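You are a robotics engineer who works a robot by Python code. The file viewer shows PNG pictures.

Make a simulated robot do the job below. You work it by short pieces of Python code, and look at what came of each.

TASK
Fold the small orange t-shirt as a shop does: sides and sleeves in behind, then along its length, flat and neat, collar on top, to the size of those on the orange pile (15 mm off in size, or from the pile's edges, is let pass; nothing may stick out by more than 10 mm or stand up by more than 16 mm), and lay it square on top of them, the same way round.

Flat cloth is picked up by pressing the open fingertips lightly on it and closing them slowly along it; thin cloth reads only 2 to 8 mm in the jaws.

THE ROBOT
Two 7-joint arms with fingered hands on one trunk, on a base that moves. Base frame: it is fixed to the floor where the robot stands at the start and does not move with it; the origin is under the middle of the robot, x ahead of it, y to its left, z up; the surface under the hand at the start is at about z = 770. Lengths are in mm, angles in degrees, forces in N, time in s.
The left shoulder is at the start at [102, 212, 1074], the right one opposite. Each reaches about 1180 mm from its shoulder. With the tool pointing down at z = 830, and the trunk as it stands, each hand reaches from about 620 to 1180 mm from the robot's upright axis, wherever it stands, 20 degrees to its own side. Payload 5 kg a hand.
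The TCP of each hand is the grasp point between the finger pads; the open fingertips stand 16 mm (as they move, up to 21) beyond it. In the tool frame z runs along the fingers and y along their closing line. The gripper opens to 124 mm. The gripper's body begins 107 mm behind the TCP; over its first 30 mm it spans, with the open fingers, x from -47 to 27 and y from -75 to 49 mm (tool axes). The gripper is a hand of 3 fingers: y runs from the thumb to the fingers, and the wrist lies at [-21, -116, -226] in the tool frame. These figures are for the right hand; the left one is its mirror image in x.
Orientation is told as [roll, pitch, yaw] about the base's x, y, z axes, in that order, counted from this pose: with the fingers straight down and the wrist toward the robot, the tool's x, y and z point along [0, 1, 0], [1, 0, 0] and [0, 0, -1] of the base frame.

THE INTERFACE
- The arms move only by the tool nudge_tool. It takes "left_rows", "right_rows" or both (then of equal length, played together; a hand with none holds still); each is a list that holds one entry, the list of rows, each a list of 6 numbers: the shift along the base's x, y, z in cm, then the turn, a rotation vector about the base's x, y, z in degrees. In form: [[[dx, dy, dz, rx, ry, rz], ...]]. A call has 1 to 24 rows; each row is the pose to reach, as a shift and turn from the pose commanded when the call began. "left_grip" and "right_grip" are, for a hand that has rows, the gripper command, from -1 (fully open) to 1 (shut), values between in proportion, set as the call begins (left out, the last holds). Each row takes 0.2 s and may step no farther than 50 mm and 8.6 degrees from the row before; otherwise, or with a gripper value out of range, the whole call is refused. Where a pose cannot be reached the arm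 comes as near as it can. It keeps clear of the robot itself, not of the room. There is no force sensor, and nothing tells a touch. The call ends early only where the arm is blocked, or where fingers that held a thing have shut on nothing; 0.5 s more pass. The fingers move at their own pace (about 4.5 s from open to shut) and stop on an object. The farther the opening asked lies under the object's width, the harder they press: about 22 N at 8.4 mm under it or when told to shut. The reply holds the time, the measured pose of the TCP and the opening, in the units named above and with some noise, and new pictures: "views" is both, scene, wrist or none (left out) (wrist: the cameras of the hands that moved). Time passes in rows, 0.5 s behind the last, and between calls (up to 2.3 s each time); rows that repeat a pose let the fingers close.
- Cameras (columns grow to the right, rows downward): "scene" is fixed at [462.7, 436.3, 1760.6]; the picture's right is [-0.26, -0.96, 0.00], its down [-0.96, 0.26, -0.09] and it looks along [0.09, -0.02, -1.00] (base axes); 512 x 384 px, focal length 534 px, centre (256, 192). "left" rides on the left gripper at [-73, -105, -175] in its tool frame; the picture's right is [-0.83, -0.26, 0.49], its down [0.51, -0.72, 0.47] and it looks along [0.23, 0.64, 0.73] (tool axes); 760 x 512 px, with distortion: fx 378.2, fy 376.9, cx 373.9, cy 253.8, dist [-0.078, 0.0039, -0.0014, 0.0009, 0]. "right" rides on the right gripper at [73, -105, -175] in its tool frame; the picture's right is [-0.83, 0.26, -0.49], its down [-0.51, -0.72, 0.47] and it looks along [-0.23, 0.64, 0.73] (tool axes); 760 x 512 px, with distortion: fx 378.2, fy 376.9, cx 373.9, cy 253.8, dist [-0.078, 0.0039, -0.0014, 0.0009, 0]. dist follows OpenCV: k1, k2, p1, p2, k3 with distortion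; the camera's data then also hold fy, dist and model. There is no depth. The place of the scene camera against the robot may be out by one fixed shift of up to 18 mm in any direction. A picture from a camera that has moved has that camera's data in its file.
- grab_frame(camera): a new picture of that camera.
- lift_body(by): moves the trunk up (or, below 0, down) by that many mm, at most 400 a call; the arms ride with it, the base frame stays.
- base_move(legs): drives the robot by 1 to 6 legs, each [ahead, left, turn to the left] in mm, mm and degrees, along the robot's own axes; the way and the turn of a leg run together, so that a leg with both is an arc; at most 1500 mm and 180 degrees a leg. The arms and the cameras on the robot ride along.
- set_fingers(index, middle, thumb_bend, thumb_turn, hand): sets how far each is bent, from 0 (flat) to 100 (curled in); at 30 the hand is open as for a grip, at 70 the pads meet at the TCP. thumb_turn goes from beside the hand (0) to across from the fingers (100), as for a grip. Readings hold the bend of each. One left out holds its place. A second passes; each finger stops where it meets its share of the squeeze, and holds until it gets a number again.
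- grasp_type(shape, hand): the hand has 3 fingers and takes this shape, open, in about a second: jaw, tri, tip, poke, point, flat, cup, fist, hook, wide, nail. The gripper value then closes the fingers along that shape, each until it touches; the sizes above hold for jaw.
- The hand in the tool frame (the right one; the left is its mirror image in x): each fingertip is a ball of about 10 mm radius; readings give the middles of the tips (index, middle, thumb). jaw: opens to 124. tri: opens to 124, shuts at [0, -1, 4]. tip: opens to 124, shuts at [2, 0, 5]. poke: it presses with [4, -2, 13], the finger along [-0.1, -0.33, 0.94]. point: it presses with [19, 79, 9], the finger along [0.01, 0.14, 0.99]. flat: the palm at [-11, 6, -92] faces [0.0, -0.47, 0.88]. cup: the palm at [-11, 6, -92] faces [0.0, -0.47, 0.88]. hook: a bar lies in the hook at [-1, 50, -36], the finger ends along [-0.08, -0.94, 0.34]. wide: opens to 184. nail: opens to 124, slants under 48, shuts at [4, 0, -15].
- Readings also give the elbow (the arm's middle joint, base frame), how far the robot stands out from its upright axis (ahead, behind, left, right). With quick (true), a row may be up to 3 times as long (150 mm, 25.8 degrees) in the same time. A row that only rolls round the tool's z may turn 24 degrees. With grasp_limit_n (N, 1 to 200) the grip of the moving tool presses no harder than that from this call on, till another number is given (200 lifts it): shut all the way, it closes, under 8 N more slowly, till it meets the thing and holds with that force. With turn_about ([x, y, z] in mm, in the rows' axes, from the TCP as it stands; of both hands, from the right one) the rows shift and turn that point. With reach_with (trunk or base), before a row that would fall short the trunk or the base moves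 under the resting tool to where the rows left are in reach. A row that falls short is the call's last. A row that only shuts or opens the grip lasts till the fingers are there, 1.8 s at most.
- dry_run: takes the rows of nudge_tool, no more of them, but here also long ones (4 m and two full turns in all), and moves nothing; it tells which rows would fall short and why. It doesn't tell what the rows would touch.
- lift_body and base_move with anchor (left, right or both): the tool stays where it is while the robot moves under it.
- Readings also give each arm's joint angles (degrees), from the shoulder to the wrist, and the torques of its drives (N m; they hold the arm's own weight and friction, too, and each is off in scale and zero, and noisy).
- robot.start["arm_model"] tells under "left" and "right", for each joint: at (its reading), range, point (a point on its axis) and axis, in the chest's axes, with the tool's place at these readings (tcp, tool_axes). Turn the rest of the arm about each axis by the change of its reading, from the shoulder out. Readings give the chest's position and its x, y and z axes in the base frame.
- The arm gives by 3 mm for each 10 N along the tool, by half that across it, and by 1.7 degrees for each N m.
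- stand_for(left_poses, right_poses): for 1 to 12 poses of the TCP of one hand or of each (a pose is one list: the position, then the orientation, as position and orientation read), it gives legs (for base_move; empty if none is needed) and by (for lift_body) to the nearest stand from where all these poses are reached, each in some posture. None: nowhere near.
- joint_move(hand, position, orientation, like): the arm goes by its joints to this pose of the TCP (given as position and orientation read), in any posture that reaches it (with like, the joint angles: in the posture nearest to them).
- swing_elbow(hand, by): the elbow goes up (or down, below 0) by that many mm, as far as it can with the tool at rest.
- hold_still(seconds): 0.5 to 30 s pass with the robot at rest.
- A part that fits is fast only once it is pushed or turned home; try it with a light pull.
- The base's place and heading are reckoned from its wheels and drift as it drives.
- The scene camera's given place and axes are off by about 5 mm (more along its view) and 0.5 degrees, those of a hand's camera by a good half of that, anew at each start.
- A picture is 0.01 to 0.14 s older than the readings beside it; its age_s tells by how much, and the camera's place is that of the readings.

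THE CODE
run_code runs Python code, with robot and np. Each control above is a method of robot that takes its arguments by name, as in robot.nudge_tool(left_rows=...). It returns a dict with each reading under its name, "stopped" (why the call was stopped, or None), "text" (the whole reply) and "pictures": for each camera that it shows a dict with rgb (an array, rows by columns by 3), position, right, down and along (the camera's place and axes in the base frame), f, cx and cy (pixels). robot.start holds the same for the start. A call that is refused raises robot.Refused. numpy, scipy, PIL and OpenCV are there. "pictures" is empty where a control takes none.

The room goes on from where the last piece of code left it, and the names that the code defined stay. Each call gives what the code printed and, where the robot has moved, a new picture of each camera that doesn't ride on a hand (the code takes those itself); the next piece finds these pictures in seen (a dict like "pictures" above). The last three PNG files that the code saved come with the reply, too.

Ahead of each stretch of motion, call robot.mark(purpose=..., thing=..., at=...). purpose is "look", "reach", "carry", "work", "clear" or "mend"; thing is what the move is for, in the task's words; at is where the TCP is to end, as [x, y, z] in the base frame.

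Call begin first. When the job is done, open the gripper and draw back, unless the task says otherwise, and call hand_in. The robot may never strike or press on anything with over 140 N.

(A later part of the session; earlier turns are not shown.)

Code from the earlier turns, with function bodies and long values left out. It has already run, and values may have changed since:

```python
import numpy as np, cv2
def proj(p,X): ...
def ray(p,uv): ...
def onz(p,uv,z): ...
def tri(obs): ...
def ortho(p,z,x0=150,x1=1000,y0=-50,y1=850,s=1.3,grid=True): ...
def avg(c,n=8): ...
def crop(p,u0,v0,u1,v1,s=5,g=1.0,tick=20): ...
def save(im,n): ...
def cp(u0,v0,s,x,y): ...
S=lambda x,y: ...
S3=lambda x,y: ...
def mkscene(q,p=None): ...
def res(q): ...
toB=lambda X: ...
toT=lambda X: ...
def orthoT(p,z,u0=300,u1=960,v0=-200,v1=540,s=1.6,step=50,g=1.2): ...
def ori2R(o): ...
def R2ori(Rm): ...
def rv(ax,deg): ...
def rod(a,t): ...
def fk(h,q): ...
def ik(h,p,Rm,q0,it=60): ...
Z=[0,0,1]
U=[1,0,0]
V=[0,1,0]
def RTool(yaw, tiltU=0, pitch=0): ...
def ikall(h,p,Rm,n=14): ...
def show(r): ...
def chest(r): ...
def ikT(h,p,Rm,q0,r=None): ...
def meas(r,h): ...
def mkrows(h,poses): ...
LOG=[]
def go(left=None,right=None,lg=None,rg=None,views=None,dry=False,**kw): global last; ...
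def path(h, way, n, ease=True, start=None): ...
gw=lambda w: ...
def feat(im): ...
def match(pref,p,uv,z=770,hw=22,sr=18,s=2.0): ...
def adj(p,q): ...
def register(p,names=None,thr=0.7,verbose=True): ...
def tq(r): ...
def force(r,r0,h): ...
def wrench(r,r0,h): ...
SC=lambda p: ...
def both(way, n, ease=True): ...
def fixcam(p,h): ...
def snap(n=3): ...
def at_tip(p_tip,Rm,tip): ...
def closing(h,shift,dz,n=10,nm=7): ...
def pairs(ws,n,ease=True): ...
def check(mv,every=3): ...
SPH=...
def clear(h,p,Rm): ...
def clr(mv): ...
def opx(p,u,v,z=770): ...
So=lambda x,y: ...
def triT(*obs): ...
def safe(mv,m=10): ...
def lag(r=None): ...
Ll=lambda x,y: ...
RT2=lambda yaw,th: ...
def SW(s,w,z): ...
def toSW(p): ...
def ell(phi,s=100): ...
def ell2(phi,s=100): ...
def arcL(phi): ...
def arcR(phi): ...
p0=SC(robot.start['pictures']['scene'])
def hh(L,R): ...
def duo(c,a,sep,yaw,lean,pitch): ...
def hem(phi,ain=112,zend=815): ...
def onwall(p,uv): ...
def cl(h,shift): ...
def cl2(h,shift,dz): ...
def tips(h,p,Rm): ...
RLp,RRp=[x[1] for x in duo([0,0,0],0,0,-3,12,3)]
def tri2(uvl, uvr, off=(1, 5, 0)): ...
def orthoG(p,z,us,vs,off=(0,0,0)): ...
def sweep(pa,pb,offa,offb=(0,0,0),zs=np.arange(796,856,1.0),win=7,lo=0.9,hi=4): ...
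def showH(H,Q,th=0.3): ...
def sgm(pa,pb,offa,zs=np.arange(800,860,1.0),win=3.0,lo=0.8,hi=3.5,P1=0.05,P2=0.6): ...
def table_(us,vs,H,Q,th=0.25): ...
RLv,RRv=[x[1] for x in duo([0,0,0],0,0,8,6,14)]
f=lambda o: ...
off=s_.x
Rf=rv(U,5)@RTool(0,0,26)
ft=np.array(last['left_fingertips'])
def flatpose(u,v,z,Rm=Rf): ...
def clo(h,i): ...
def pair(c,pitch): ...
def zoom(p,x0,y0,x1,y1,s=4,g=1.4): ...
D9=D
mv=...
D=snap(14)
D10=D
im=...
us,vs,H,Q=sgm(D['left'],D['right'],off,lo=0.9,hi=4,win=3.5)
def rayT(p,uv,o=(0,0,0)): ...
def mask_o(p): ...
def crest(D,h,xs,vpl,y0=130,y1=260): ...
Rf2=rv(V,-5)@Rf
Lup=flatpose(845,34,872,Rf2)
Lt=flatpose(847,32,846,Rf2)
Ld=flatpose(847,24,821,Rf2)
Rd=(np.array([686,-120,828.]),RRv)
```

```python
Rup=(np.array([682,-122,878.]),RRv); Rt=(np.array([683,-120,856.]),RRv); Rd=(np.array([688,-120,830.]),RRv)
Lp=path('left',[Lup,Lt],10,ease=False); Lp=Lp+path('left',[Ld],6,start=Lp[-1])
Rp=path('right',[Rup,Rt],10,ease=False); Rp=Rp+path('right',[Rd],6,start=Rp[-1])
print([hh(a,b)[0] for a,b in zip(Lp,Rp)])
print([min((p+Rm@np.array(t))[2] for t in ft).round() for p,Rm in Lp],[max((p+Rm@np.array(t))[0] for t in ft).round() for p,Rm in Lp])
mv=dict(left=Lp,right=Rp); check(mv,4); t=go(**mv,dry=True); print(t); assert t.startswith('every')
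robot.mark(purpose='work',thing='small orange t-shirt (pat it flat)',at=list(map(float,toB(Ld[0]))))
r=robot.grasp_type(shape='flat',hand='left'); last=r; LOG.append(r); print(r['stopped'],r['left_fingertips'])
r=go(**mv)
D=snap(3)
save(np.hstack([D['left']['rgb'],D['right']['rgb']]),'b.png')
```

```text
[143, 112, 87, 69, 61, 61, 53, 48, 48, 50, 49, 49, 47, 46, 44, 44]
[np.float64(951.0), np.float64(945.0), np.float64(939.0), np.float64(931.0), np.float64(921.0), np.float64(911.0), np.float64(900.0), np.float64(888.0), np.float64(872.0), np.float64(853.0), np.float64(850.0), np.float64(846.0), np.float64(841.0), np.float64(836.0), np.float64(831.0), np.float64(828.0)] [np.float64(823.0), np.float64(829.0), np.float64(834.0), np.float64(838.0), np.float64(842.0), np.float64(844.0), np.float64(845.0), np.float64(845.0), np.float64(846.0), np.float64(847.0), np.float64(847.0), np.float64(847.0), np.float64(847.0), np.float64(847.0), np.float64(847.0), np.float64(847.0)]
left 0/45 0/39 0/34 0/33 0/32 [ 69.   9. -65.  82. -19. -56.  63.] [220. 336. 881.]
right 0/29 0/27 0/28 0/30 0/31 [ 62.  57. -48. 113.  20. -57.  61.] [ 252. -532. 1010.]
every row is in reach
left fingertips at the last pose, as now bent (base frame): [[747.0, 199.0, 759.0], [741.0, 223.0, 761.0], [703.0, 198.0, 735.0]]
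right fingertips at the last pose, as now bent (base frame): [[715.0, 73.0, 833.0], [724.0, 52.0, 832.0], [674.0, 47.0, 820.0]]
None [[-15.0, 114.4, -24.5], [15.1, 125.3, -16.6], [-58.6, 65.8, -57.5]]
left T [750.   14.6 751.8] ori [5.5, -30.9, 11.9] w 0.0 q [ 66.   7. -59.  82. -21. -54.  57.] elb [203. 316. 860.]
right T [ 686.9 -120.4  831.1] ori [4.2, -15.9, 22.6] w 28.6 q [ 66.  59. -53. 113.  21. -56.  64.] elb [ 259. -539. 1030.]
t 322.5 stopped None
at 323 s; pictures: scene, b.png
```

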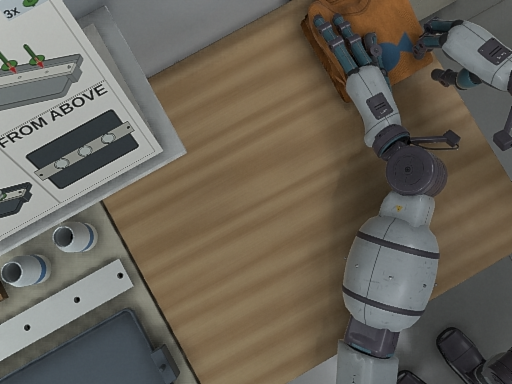

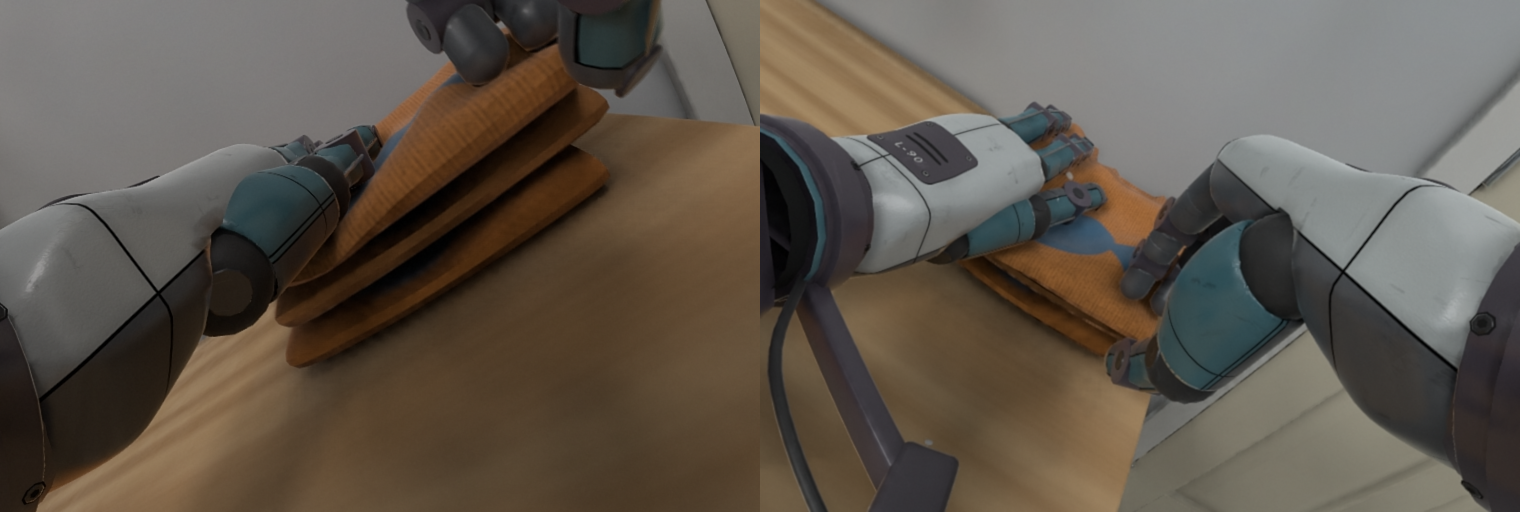

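```python
Lo=flatpose(847,24,858,Rf2)
Lp=path('left',[Lo],4); Lp=Lp+path('left',[flatpose(842,40,890,Rf2),(np.array([700,105,905.]),RLv)],9,start=Lp[-1])
Rp=path('right',[(np.array([688,-120,864.]),RRv)],4); Rp=Rp+path('right',[(np.array([690,-135,890.]),RRv),(np.array([702,-200,905.]),RRv)],9,start=Rp[-1])
print([hh(a,b)[0] for a,b in zip(Lp,Rp)])
mv=dict(left=Lp,right=Rp); t=go(**mv,dry=True); assert t.startswith('every')
robot.mark(purpose='clear',thing='small orange t-shirt',at=list(map(float,toB([700,105,905.]))))
r=go(**mv)
D=snap(14); D11=D
im=np.hstack([orthoT(p0,801,670,951,-190,70,s=2.4,step=20,g=1.4),orthoT(D['scene'],826,670,951,-190,70,s=2.4,step=20,g=1.4)])
save(im,'c.png')
save(zoom(D['left'],400,130,720,380),'a.png')
save(zoom(D['right'],45,130,365,380),'b.png')
us,vs,H,Q=sgm(D['left'],D['right'],off,lo=0.9,hi=4,win=3.5); table_(us,vs,H,Q)
for nm,DD in(('before',D10),('after',D11)):
    for v in(-135,): print(nm,'right',v,crest(DD,'left',range(550,712,8),v))
    for v in(15,): print(nm,'left',v,crest(DD,'right',range(58,225,8),v))
```

```text
[43, 43, 42, 42, 45, 53, 67, 73, 85, 107, 134, 160, 179]
left T [700.1 105.1 905.2] ori [-3.8, -15.8, 6.3] w 0.0 q [ 75.  21. -50. 101.  23. -68.  37.] elb [222. 438. 934.]
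right T [ 700.9 -199.9  906. ] ori [4.3, -15.9, 22.6] w 28.6 q [ 70.  69. -50. 114.  33. -52.  58.] elb [ 233. -586. 1097.]
t 325.8 stopped None
       35   25   15    5   -5  -15  -25  -35  -45  -55  -65  -75  -85  -95 -105 -115 -125 -135 -145 -155
 899  818  826  827  827  825  819  818  807  807  805  805  807  808  813  814  813  813  816  812  812
 889  822  829  832  832  829  828  818  814  812  812  812  812  814  814  815  819  819  820  819  816
 879  820  830  832  832  830  833  815  819  819  818  818  818  818  815  816  825  824  826  823  820
 869  824  830  830  846  829  829  818  823  826  825  825  821  817  816  819  831  830  829  823  823
 859  829  827  827  851  851  829  807  815  834  833  829  822  821  838  822  839  840  839  809  825
 849  838  845  838  840    .  829  827  825  837  841  829  828  826  845  846  838  846  816  845  831
 839  843  831  832  841  845  845  815  830  832  832  830  831  830  851  849  845  849  841  850  815
 829  850  831  831  840  856  856  852  835  835  834  833  833  833  857  850  850  852  843  819  837
 819  857  824  844  843  844  852  836  836  838  837  837  836  836    .  839  837  843  843  834  833
 809  825  823  842  843  843  843  835  836  837  837  837  835  836  835  836  837  838  839  836  836
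 799  853  826  843  843  843  842  837  836  834  836  836  834  832  833  833  836  838  838  837  836
 789  824  826  843  843  842  840  837  834  831  832  834  831  829  829  831  833  837  805    .  809
 779  827  827  853  842  841  839  836  829  828  829  832  830  828  828  830  831  835  843  859    .
 769  821  827    .  841  839  837  836  828  826  828  830  831  828    .  831  832  834  842  836  837
 759  821  829  832  840  838  835  831  827  826  828  828  827  834  833  833  832  833  808  831  830
 749  821  831  854  838  836  835  830  825  823  822  822  829  830  833  833  832  832  808  817  814
 739  823  830  859  837  836  835  832  825  824  824  827  829  831  832  833  833  833  850  813  813
 729  826    .  846  838  837  837  832  828  819  829  831  832  832  833  833  833  833  841  813  810
 719  822  823  850  838  837  835  827  825  825  829  830  831  833  834  833  833  833  836  815  849
 709  825  837  855  833  812  832  828  826  828  830  831  832  833  833  832  832  808  836  812  808
 699  800  800  800  822  816  816  815  815  815  805  806  805  805  806  805  803  854  836  811    .
 689  800  813  810  808  811  810  821  821  821  821  820  819  819  820  823  824  825  832  837  837
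before right -135 [(866, 829.7), (851, 836.4), (838, 839.0), (826, 842.6), (815, 843.7), (805, 844.7), (795, 845.7), (787, 843.5), (778, 842.4), (770, 840.3), (762, 838.3), (754, 838.4), (747, 836.6), (740, 834.8), (733, 836.0), (726, 837.2), (719, 839.2), (713, 840.3), (707, 841.4), (701, 839.9), (695, 833.2)]
before left 15 [(701, 848.7), (707, 848.5), (713, 847.5), (719, 846.4), (726, 845.3), (733, 844.2), (740, 844.9), (747, 844.7), (755, 844.6), (763, 844.4), (771, 845.3), (780, 845.2), (790, 844.0), (799, 843.9), (810, 841.5), (821, 838.9), (833, 836.2), (846, 833.3), (859, 832.9), (872, 832.6), (888, 827.9)]
after right -135 [(865, 830.2), (851, 835.6), (838, 839.3), (826, 841.6), (815, 843.8), (805, 844.8), (795, 844.6), (787, 843.4), (778, 842.2), (770, 840.0), (762, 839.0), (754, 838.0), (747, 837.1), (740, 835.3), (733, 835.5), (726, 835.6), (720, 832.1), (713, 829.6), (707, 829.9), (701, 829.3), (695, 825.3)]
after left 15 [(700, 846.4), (706, 847.9), (712, 846.8), (719, 845.7), (725, 844.5), (732, 844.3), (740, 844.1), (747, 843.9), (755, 843.7), (763, 844.5), (771, 844.3), (780, 845.3), (789, 844.1), (799, 842.8), (809, 841.5), (821, 837.6), (833, 834.8), (845, 834.5), (857, 834.2), (871, 832.5), (887, 827.7)]
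at 326 s; pictures: scene, c.png, a.png, b.png
```

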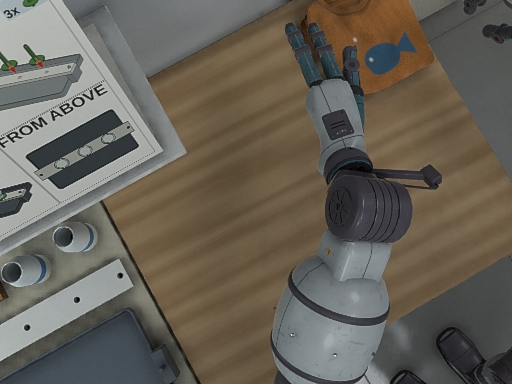

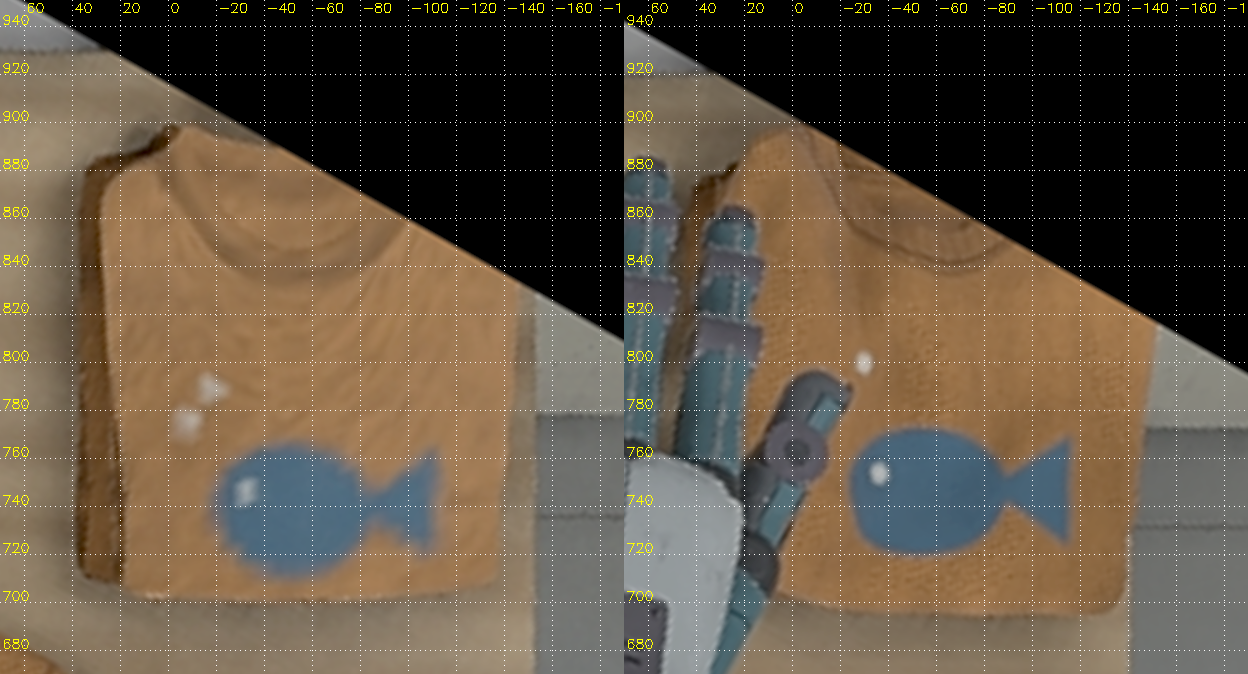

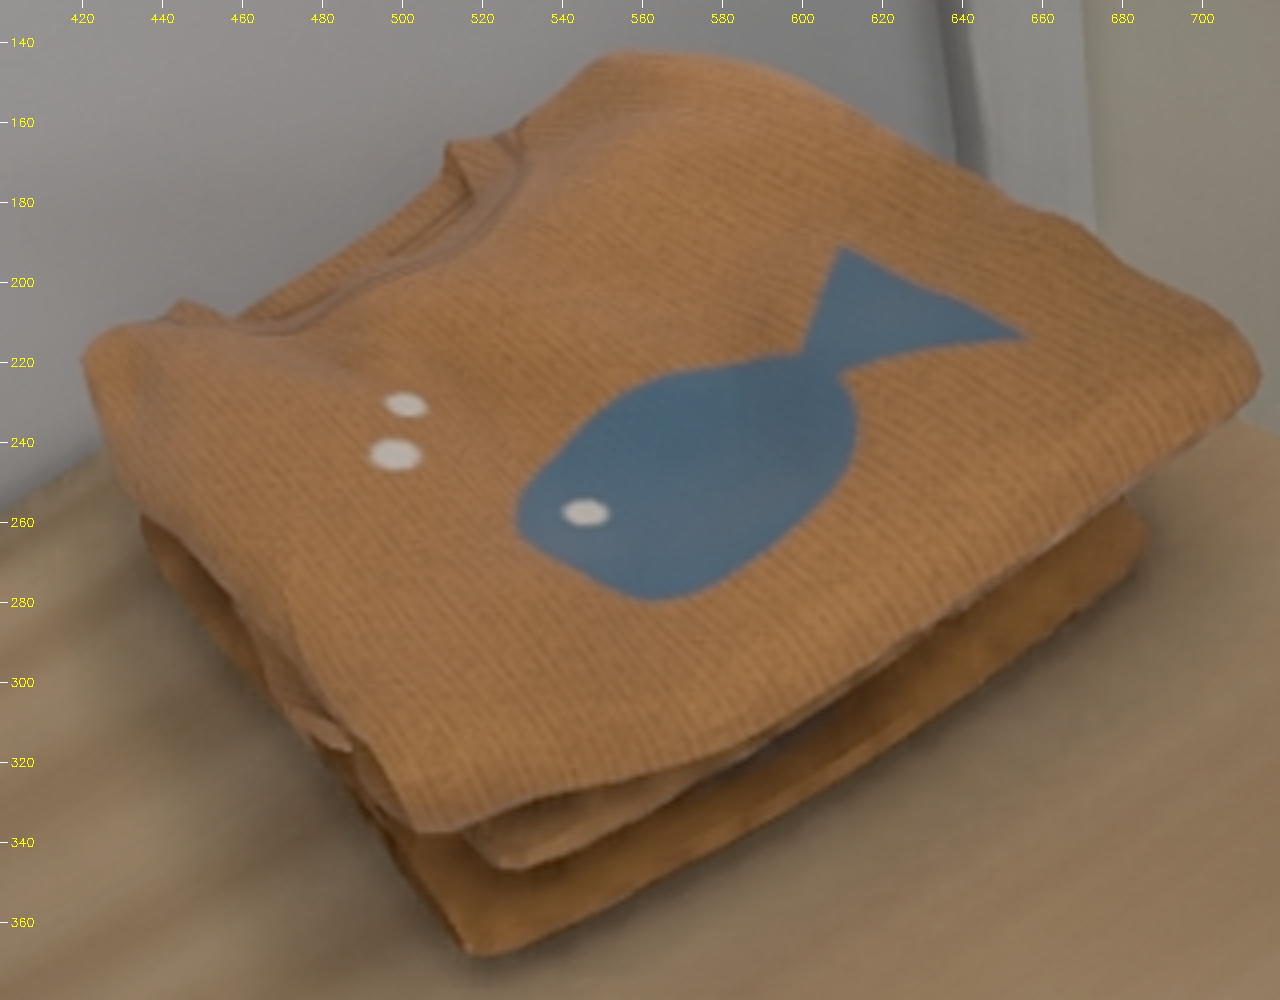

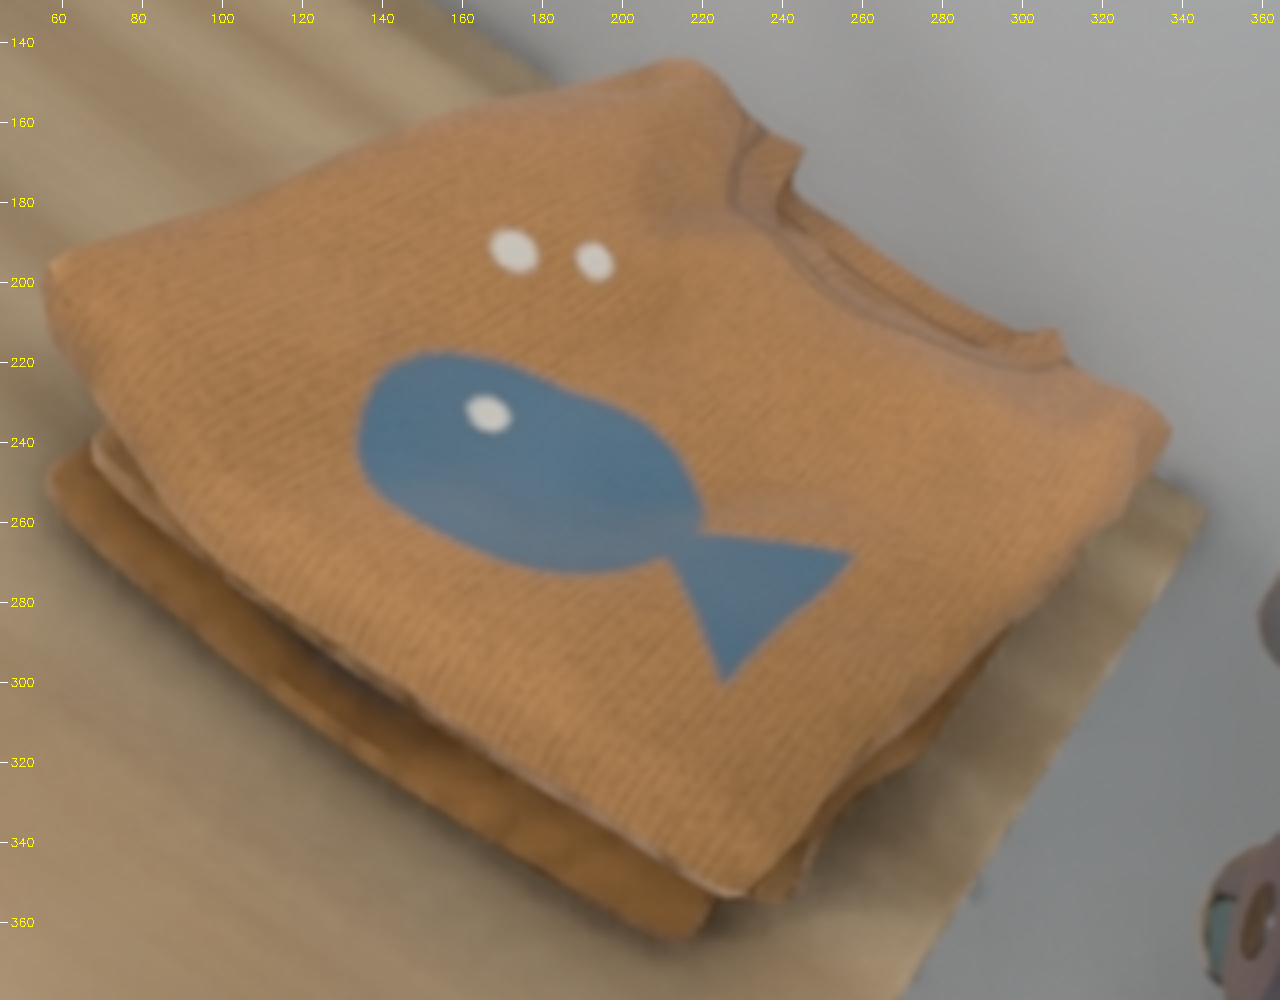

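```python
Rf3=rv(Z,-12)@rv(U,-5)@rv(V,-1)@Rf
def fl(u,v,z): return flatpose(u,v,z,Rf3)
Ld=fl(848,13,816)
print([(Ld[0]+Rf3@np.array(t)).round(1) for t in ft],'palm',(Ld[0]+Rf3@np.array([11,6,-92.])).round(1))
RRq=rv(Z,-8)@RRv
Ra=(np.array([638,-78,818.]),RRq); Rb=(np.array([670,-78,819.]),RRq)
print(tips('right',*Ra),tips('right',*Rb),hh(Ld,Ra),hh(Ld,Rb),clear('right',*Ra))
Lp=path('left',[fl(844,20,880),fl(848,10,850)],11)
Rp=path('right',[(np.array([650,-120,885.]),RRq),(np.array([638,-80,845.]),RRq),Ra],11)
print([hh(a,b) for a,b in zip(Lp,Rp)])
print([min((p+Rm@np.array(t))[2] for t in ft).round() for p,Rm in Lp],[max((p+Rm@np.array(t))[0] for t in ft).round() for p,Rm in Lp])
print([tips('right',p,Rm)[1] for p,Rm in Rp])
mv=dict(left=Lp,right=Rp); check(mv,4); print(go(**mv,dry=True))
```

```text
[array([830.5, -15.4, 832.4]), array([848.,  13., 826.]), array([764.6, -43.6, 834.5])] palm [711.   37.5 839.2]
[array([662.1, -69.5, 820.6]), array([663.6, -93.7, 819.4]), array([615.2, -77.3, 807.7])] [array([694.1, -69.5, 821.6]), array([695.6, -93.7, 820.4]), array([647.2, -77.3, 808.7])] (17, 7, 8) (28, 6, 7) {'shelf': np.float64(395.52578776254245), 'wall': np.float64(247.7191969822644), 'table': np.float64(74.20846451809962)}
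[(162, 7, 7), (140, 7, 7), (115, 7, 7), (91, 7, 7), (70, 7, 7), (57, 7, 7), (52, 7, 7), (35, 7, 8), (24, 7, 8), (19, 7, 8), (16, 7, 8)]
[np.float64(952.0), np.float64(948.0), np.float64(943.0), np.float64(935.0), np.float64(926.0), np.float64(916.0), np.float64(904.0), np.float64(893.0), np.float64(881.0), np.float64(869.0), np.float64(860.0)] [np.float64(819.0), np.float64(823.0), np.float64(828.0), np.float64(832.0), np.float64(836.0), np.float64(840.0), np.float64(842.0), np.float64(844.0), np.float64(845.0), np.float64(847.0), np.float64(848.0)]
[array([ 722.4, -203.9,  906.1]), array([ 713.3, -193.2,  905. ]), array([ 703. , -180.3,  902.5]), array([ 692.6, -165.8,  898.4]), array([ 683.1, -150.5,  892.8]), array([ 675.4, -135.1,  886.1]), array([ 669.3, -116.9,  874.8]), array([ 664.9, -101.5,  859.3]), array([663.6, -95.4, 844.5]), array([663.6, -94.1, 830.7]), array([663.6, -93.7, 819.4])]
left 0/44 0/43 0/39 0/38 [ 73.  15. -64.  87.   1. -48.  51.] [228. 385. 908.]
right 0/28 0/22 0/23 0/24 [ 61.  53. -52. 120.  10. -71.  73.] [ 258. -506.  981.]
every row is in reach
left fingertips at the last pose, as now bent (base frame): [[810.0, 190.0, 870.0], [822.0, 223.0, 870.0], [754.0, 153.0, 872.0]]
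right fingertips at the last pose, as now bent (base frame): [[658.0, 98.0, 821.0], [664.0, 76.0, 820.0], [614.0, 78.0, 808.0]]
at 326 s; pictures: scene
```

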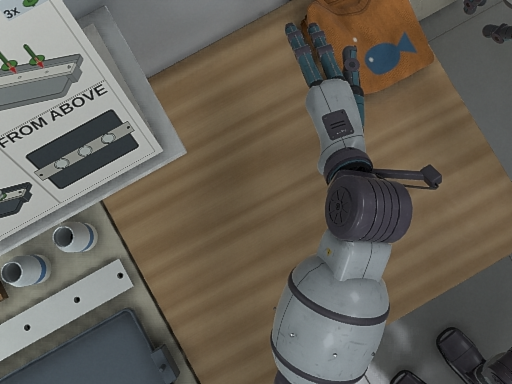

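```python
Rf3=rv(Z,-22)@rv(U,-3)@rv(V,-1)@Rf
Ld=fl(846,6,817)
print([(Ld[0]+Rf3@np.array(t)).round(1) for t in ft],'palm',(Ld[0]+Rf3@np.array([11,6,-92.])).round(1))
RRq=rv(Z,-5)@RRv
Ra=(np.array([640,-84,818.]),RRq); Rb=(np.array([669,-84,819.]),RRq)
ho=lambda L,R:hh((L[0]-np.array(off),L[1]),R)
print(tips('right',*Ra),tips('right',*Rb),ho(Ld,Ra),ho(Ld,Rb))
Lp=path('left',[fl(842,14,880),fl(846,4,852)],11)
Rp=path('right',[(np.array([652,-125,885.]),RRq),(np.array([640,-86,845.]),RRq),Ra],11)
print([ho(a,b) for a,b in zip(Lp,Rp)])
print([min((p+Rm@np.array(t))[2] for t in ft).round() for p,Rm in Lp])
mv=dict(left=Lp,right=Rp); check(mv,4); print(go(**mv,dry=True))
for c,r_ in SPH[3:8]: print(c,r_,(Ld[0]+Rf3@(np.array(c,float)*[-1,1,1])).round(),(Ra[0]+RRq@np.array(c,float)).round())
```

```text
[array([823.8, -19.1, 832.3]), array([846.,   6., 827.]), array([753.9, -35.5, 832.9])] palm [715.1  53.5 840. ]
[array([663.6, -74.3, 820.6]), array([666.4, -98.3, 819.4]), array([617.2, -84.5, 807.7])] [array([692.6, -74.3, 821.6]), array([695.4, -98.3, 820.4]), array([646.2, -84.5, 808.7])] (56, 7, 8) (58, 3, 1)
[(154, 7, 7), (137, 7, 7), (120, 7, 7), (103, 7, 7), (88, 7, 7), (78, 7, 7), (70, 7, 7), (65, 7, 7), (62, 7, 7), (58, 7, 8), (55, 7, 8)]
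[np.float64(952.0), np.float64(948.0), np.float64(943.0), np.float64(935.0), np.float64(926.0), np.float64(916.0), np.float64(905.0), np.float64(894.0), np.float64(883.0), np.float64(871.0), np.float64(862.0)]
left 0/44 0/45 0/42 0/40 [ 74.  17. -62.  86.  14. -39.  35.] [224. 408. 915.]
right 0/29 0/23 0/23 0/25 [ 61.  54. -51. 119.  12. -67.  70.] [ 252. -516.  987.]
every row is in reach
left fingertips at the last pose, as now bent (base frame): [[804.0, 186.0, 870.0], [821.0, 216.0, 872.0], [743.0, 158.0, 871.0]]
right fingertips at the last pose, as now bent (base frame): [[660.0, 94.0, 821.0], [668.0, 72.0, 820.0], [618.0, 72.0, 808.0]]
(-8, 10, -115) 42 [707.  53. 862.] [ 619. -101.  931.]
(-12, -40, -150) 45 [653.  79. 871.] [ 562. -111.  950.]
(-18, -83, -182) 45 [606. 104. 880.] [ 513. -122.  969.]
(-21, -116, -226) 68 [561. 124. 904.] [ 469. -130. 1002.]
(73, -105, -175) 24 [557.  26. 861.] [487. -32. 962.]
at 326 s; pictures: scene
```

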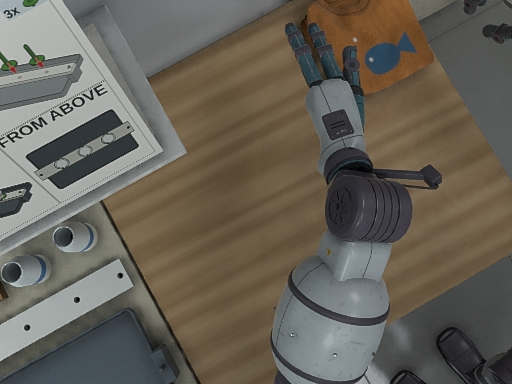

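```python
Rf3=rv(Z,-22)@rv(U,-3)@rv(V,-4)@Rf
Ld=fl(846,3,817); print([(Ld[0]+Rf3@np.array(t)).round(1) for t in ft],'palm',(Ld[0]+Rf3@np.array([11,6,-92.])).round(1))
Lp=path('left',[fl(842,10,880),fl(846,-1,848)],10,ease=False); Lp=Lp+path('left',[Ld],6,start=Lp[-1])
Rp=path('right',[(np.array([652,-125,885.]),RRq),(np.array([640,-86,845.]),RRq),Ra],16)
print([ho(a,b)[0] for a,b in zip(Lp,Rp)]); assert min(ho(a,b)[0] for a,b in zip(Lp,Rp))>35
mv=dict(left=Lp,right=Rp); t=go(**mv,dry=True); assert t.startswith('every')
robot.mark(purpose='work',thing='small orange t-shirt (press the left side flat)',at=list(map(float,toB(Ld[0]))))
r=go(**mv); print(r['left_fingertips'],r['left_joint torques'])
D=snap(3)
save(np.hstack([D['left']['rgb'],D['right']['rgb']]),'b.png')
im=np.hstack([orthoT(p0,801,640,921,-190,70,s=2.4,step=20,g=1.4),orthoT(D['scene'],822,640,921,-190,70,s=2.4,step=20,g=1.4)])
save(im,'c.png')
```

```text
[array([823.6, -22.1, 831.7]), array([846.,   3., 827.]), array([753.8, -38.6, 829.3])] palm [714.6  50.3 832.7]
[154, 142, 131, 122, 115, 112, 111, 109, 94, 79, 68, 62, 59, 57, 57, 56]
left T [749.3  27.  750.4] ori [2.3, -30.1, -8.5] w 0.0 q [ 67.  14. -56.  82.   9. -33.  31.] elb [197. 378. 876.]
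right T [639.3 -84.1 819. ] ori [4.1, -16.0, 17.7] w 28.6 q [ 63.  56. -54. 120.  12. -67.  73.] elb [ 259. -521. 1001.]
t 329.5 stopped None
[[-15.6, 119.8, -29.6], [15.4, 131.2, -24.0], [-50.3, 68.7, -58.6]] [37.61, -3.72, 9.7, 11.78, -0.71, 0.66, 0.18]
at 330 s; pictures: scene, b.png, c.png
```

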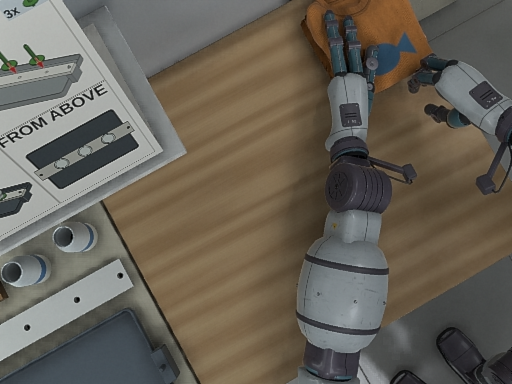

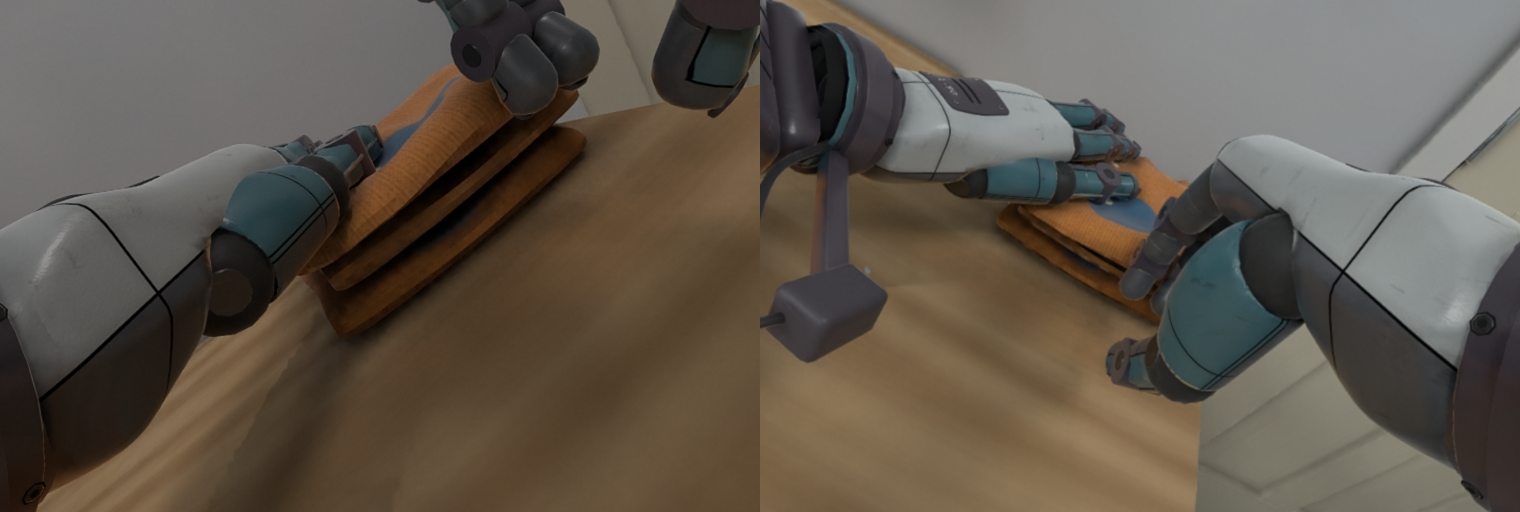

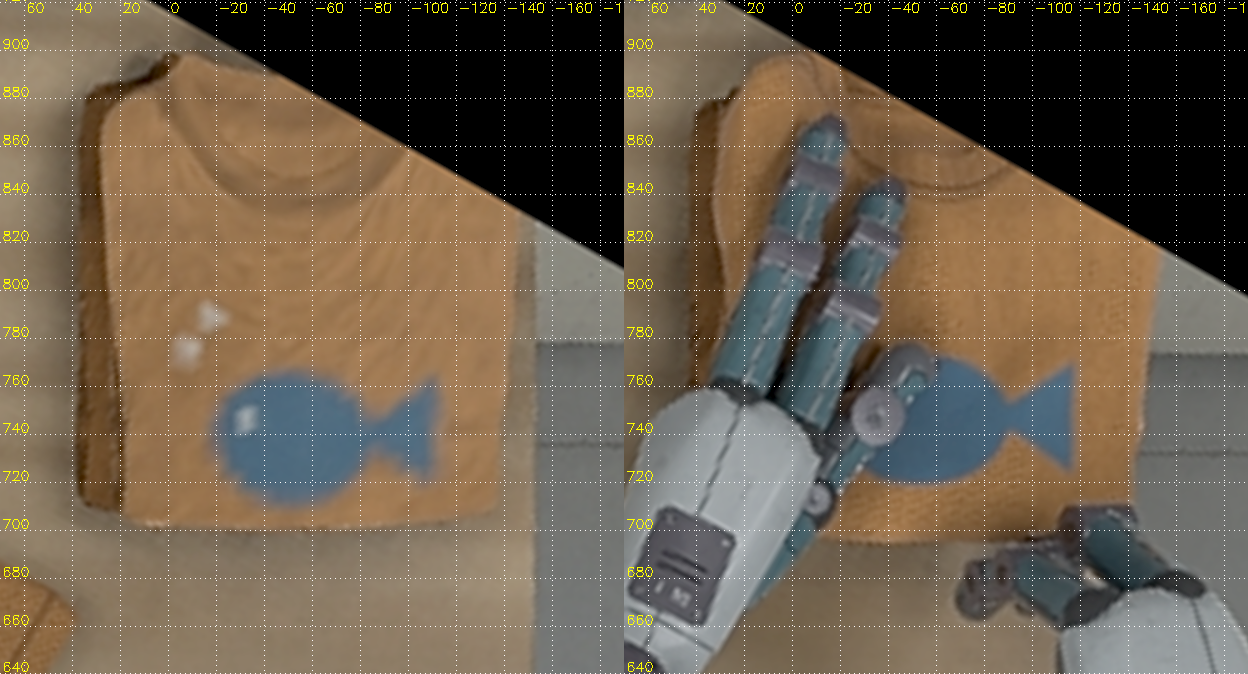

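```python
for r_ in LOG[-12:]:
    print(r_['time'],r_['left_shape'],r_['left_bend'],r_['left_fingertips'],r_['left_joint torques'])
print(tips('left',*meas(last,'left')))
```

```text
299.8 jaw [70.0, 70.0, 70.0, 100.0] [[-9.2, 2.6, 5.8], [15.4, 6.3, 5.6], [0.1, -18.7, 5.3]] [41.54, -4.96, 9.4, 9.83, -0.76, 0.37, 0.04]
304.9 jaw [70.0, 70.0, 70.0, 100.0] [[-8.9, 3.2, 4.8], [14.9, 6.9, 5.7], [0.8, -18.5, 4.9]] [31.69, -5.47, 6.63, 13.34, -0.73, 0.16, 0.05]
306.5 jaw [61.0, 61.0, 61.0, 100.0] [[-8.6, 24.1, 4.4], [15.6, 23.8, 5.5], [0.7, -25.2, 3.8]] [34.92, -4.66, 7.84, 13.29, -0.86, 0.53, 0.11]
309.4 jaw [61.0, 61.0, 61.0, 100.0] [[-8.6, 24.1, 4.4], [15.6, 23.8, 5.5], [0.7, -25.2, 3.8]] [40.46, -0.42, 11.42, 9.78, -1.02, 0.56, 0.15]
312.0 jaw [61.0, 61.0, 61.0, 100.0] [[-8.6, 24.1, 4.4], [15.6, 23.8, 5.5], [0.7, -25.2, 3.8]] [47.32, -4.49, 7.9, 12.13, -0.62, 0.54, 0.09]
314.0 jaw [61.0, 61.0, 61.0, 100.0] [[-8.6, 24.1, 4.4], [15.6, 23.8, 5.5], [0.7, -25.2, 3.8]] [47.39, -6.28, 7.6, 12.08, -0.63, 0.54, 0.05]
315.6 jaw [61.0, 61.0, 61.0, 100.0] [[-8.6, 24.1, 4.4], [15.6, 23.8, 5.5], [0.7, -25.2, 3.8]] [48.05, -5.23, 8.13, 11.88, -0.48, 0.52, 0.02]
317.8 jaw [61.0, 61.0, 61.0, 100.0] [[-8.6, 24.1, 4.4], [15.6, 23.8, 5.5], [0.7, -25.2, 3.8]] [40.46, -0.33, 11.41, 9.73, -0.99, 0.68, 0.05]
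318.7 flat [4.0, 4.0, 33.0, 12.0] [[-15.0, 114.4, -24.5], [15.1, 125.3, -16.6], [-58.6, 65.8, -57.5]] [39.63, 0.33, 11.66, 10.0, -0.97, 0.82, 0.13]
322.5 flat [0.0, 0.0, 32.0, 0.0] [[-15.6, 119.8, -29.6], [15.4, 131.2, -24.0], [-50.3, 68.7, -58.6]] [36.69, -8.86, 7.76, 12.82, -1.53, 0.24, 0.19]
325.8 flat [0.0, 0.0, 32.0, 0.0] [[-15.6, 119.8, -29.6], [15.4, 131.2, -24.0], [-50.3, 68.7, -58.6]] [40.53, -0.74, 11.87, 10.06, -0.95, 0.72, 0.17]
329.5 flat [0.0, 0.0, 32.0, 0.0] [[-15.6, 119.8, -29.6], [15.4, 131.2, -24.0], [-50.3, 68.7, -58.6]] [37.61, -3.72, 9.7, 11.78, -0.71, 0.66, 0.18]
[array([824.8, -23.2, 835.5]), array([848.1,   0.8, 837.5]), array([757.4, -33.5, 833.8])]
at 330 s; pictures: none, as the robot has not moved
```

```python
Rf3=rv(Z,-22)@rv(U,-3)@rv(V,-1)@Rf
Ld=fl(845,5,809); print(tips('left',*Ld),'palm',(Ld[0]+Rf3@np.array([11,6,-92.])).round(1))
Lp=path('left',[Ld],4); Lp=Lp+[Ld]*4
Rp=path('right',[Rb],8)
assert min(ho(a,b)[0] for a,b in zip(Lp,Rp))>35
mv=dict(left=Lp,right=Rp); t=go(**mv,dry=True); assert t.startswith('every')
robot.mark(purpose='work',thing='small orange t-shirt (nudge the fold end in)',at=list(map(float,toB(Rb[0]))))
r=go(**mv); print(r['left_fingertips'],r['left_joint torques'])
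D=snap(3)
save(np.hstack([D['left']['rgb'],D['right']['rgb']]),'b.png')
im=np.hstack([orthoT(p0,801,640,921,-190,70,s=2.4,step=20,g=1.4),orthoT(D['scene'],822,640,921,-190,70,s=2.4,step=20,g=1.4)])
save(im,'c.png')
```

```text
[array([824.6, -20.4, 827.1]), array([848. ,   3.6, 828.4]), array([757.2, -30.8, 828.6])] palm [714.1  52.5 832. ]
left T [745.   31.2 748.1] ori [2.3, -27.1, -8.5] w 119.1 q [ 69.  15. -58.  83.  12. -36.  30.] elb [203. 384. 883.]
right T [667.9 -84.  819.9] ori [4.1, -16.0, 17.7] w 28.6 q [ 66.  55. -55. 116.  14. -65.  71.] elb [ 271. -512. 1002.]
t 331.7 stopped None
[[-16.3, 118.9, -31.4], [14.5, 131.1, -23.5], [-50.7, 70.1, -57.9]] [37.52, -2.35, 8.77, 10.9, -0.47, 0.37, 0.07]
at 332 s; pictures: scene, b.png, c.png
```

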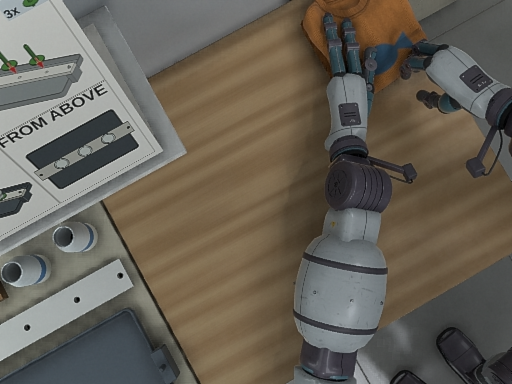

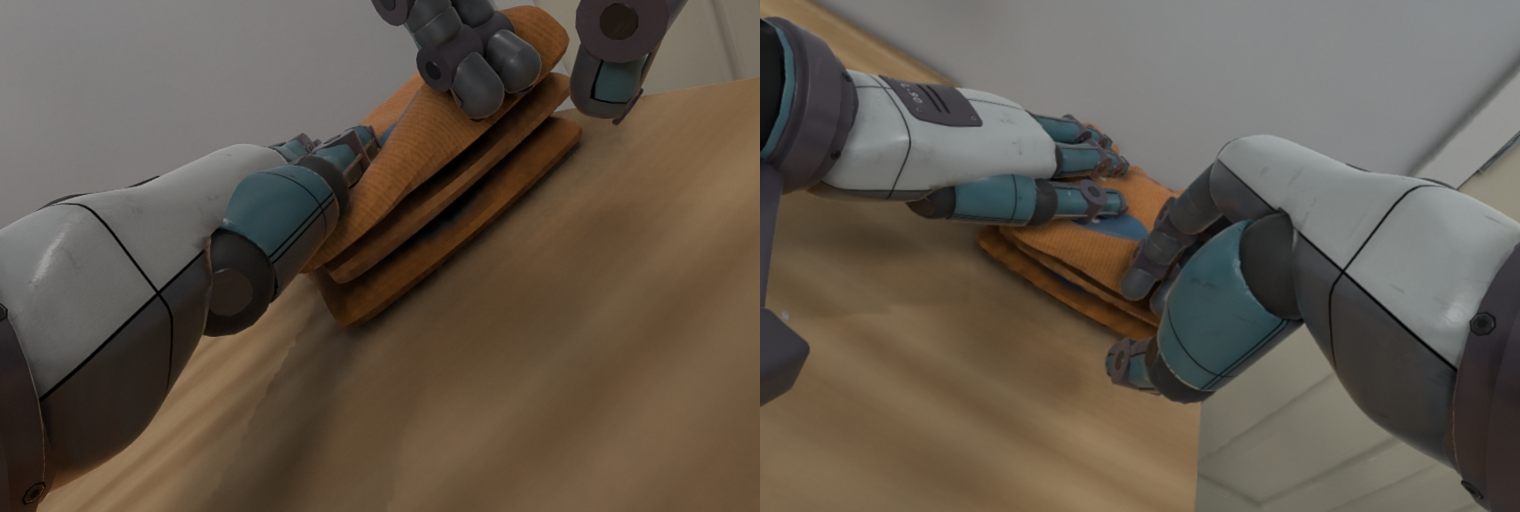

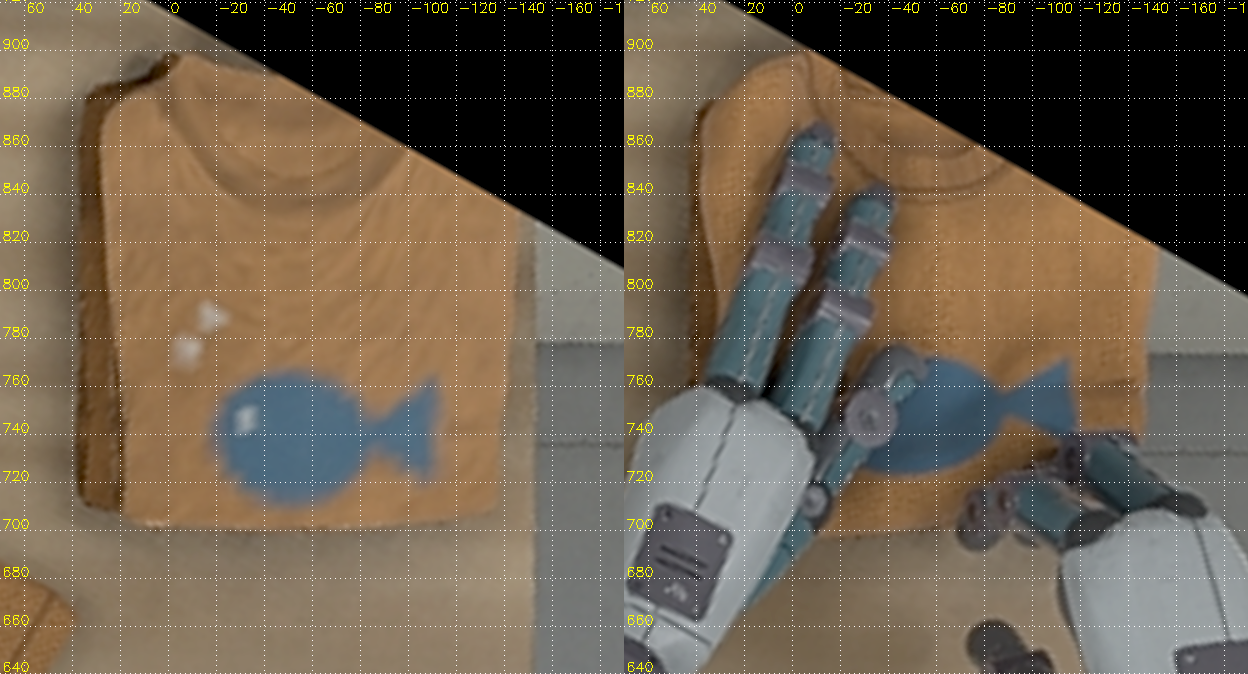

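```python
Rp=path('right',[(np.array([646,-84,820.]),RRq)],4); Rp=Rp+path('right',[(np.array([642,-98,855.]),RRq),(np.array([660,-140,890.]),RRq),(np.array([702,-200,905.]),RRv)],10,start=Rp[-1])
Lp=path('left',[fl(845,4,850)],5); Lp=Lp+path('left',[fl(842,25,885),(np.array([700,105,905.]),RLv)],9,start=Lp[-1])
assert min(ho(a,b)[0] for a,b in zip(Lp,Rp))>30
mv=dict(left=Lp,right=Rp); t=go(**mv,dry=True); assert t.startswith('every')
robot.mark(purpose='clear',thing='small orange t-shirt',at=list(map(float,toB([700,105,905.]))))
r=go(**mv)
D=snap(14); D12=D
im=np.hstack([orthoT(p0,801,670,951,-190,70,s=2.4,step=20,g=1.4),orthoT(D['scene'],826,670,951,-190,70,s=2.4,step=20,g=1.4)])
save(im,'c.png')
save(zoom(D['left'],400,130,720,380),'a.png')
save(np.hstack([orthoT(D['left'],826,670,951,-190,70,s=2.4,step=20,g=1.4),orthoT(D['right'],826,670,951,-190,70,s=2.4,step=20,g=1.4)]),'b.png')
us,vs,H,Q=sgm(D['left'],D['right'],off,lo=0.9,hi=4,win=3.5); table_(us,vs,H,Q)
for nm,DD in(('before',D11),('after',D12)):
    for v in(-135,): print(nm,'right',v,crest(DD,'left',range(550,712,8),v))
    for v in(15,): print(nm,'left',v,crest(DD,'right',range(58,225,8),v))
```

```text
left T [700.5 105.1 905. ] ori [-4.3, -16.0, 6.4] w 119.1 q [ 76.  22. -51. 101.  24. -67.  38.] elb [223. 445. 939.]
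right T [ 701.2 -200.1  905.7] ori [4.0, -15.9, 22.5] w 28.6 q [ 70.  69. -50. 114.  33. -52.  58.] elb [ 234. -585. 1096.]
t 335.8 stopped None
       35   25   15    5   -5  -15  -25  -35  -45  -55  -65  -75  -85  -95 -105 -115 -125 -135 -145 -155
 899  817  822  822  821  820  819  817  807  806  805  805  806  808  813  814  812  813  814  813  811
 889  820  827  827  827  823  820  814  813  812  812  812  812  814  814  815  818  819  821  818  815
 879  824  829  829  832  835  834  815  820  819  819  819  819  817  816  817  826  825  826  823  820
 869  825  825  831  841  841  829  817  825  827  825  825  823  818  817  820  831  830  827  823  823
 859  825  825  833  847  847  823    .  822  834  833  831  823  821  837  822  838  839  852  825  825
 849  843    .  834  852  853  825  825  824  821  840  830  828    .  833  833  840  845  815  815  812
 839  848  831  836  842  853  827  827  828  827  830  830  833  830  828  848  846  850  840  817  816
 829  856  831  836  835  824  826  829  829  835  833  833  833  833  826  839  851  830  843  819  820
 819  822  829  837  838  837  818  827  831  835  836  836  836  836  835  837  837    .  844  841  839
 809  823    .  838  839  839  812  827  826  836  837  837  836  836  836  836  837  850  845  841  838
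 799  821  840  849  840  840  836  834  834  834  836  835  835  834  835  834  835  851  846  837  837
 789  823  844  851  840  839  837  835  833  830  835  833  832  831  830  831  832  857  846  823  845
 779  823  838  850  839  838  836  835  830  828  831  833  831  829  829  830  831  856  846  821    .
 769  824  837  851  839  837  835  831  828  827  829  830  829  829  833  832  831  852  844  836  836
 759  821  838  852  837  836  834  830  827  827  829  828  826  834  834  833  832  852    .  831  831
 749  821  829  835  835  834  833  829  825  824  835  832  828  831  833  833  832  816  803  825  815
 739  822  829  835  834  834  831  830  825  825  839  825  826  832  833  835  835  847  851  827  817
 729  823  842  834  834  833  832  830  828  820  821  827  834  834  836  838  838  847  844  815  816
 719  818  854  834  833  833  832  830  829  829  831  834  836  837  838  838  838    .  843  816  814
 709  815  856  811  819  805  830  830  830  830  835  834  835  836  836  835  834  843  842  812  809
 699  800  817  816  816  824  823  822  817  805  805  803  803  801  802  801  802  852  841  812    .
 689  800  814  809  809  811  823  821  821  820  807  820  811  810  811  808  807  806  803  803  801
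before right -135 [(865, 830.2), (851, 835.6), (838, 839.3), (826, 841.6), (815, 843.8), (805, 844.8), (795, 844.6), (787, 843.4), (778, 842.2), (770, 840.0), (762, 839.0), (754, 838.0), (747, 837.1), (740, 835.3), (733, 835.5), (726, 835.6), (720, 832.1), (713, 829.6), (707, 829.9), (701, 829.3), (695, 825.3)]
before left 15 [(700, 846.4), (706, 847.9), (712, 846.8), (719, 845.7), (725, 844.5), (732, 844.3), (740, 844.1), (747, 843.9), (755, 843.7), (763, 844.5), (771, 844.3), (780, 845.3), (789, 844.1), (799, 842.8), (809, 841.5), (821, 837.6), (833, 834.8), (845, 834.5), (857, 834.2), (871, 832.5), (887, 827.7)]
after right -135 [(865, 829.5), (851, 834.9), (838, 838.8), (826, 842.4), (815, 843.4), (805, 844.4), (795, 844.3), (786, 843.1), (778, 840.9), (770, 838.9), (762, 837.9), (754, 838.0), (747, 837.1), (739, 835.3), (732, 838.4), (725, 837.7), (719, 835.1), (713, 834.4), (706, 833.8), (700, 831.4), (694, 823.8)]
after left 15 [(701, 844.1), (707, 844.7), (714, 845.3), (720, 845.1), (727, 844.8), (734, 844.6), (741, 844.4), (748, 845.2), (756, 845.0), (764, 845.9), (772, 845.8), (781, 846.8), (790, 846.7), (799, 846.7), (810, 844.3), (821, 843.0), (832, 841.7), (845, 839.0), (858, 836.1), (873, 831.6), (892, 820.8)]
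at 336 s; pictures: scene, c.png, a.png, b.png
```

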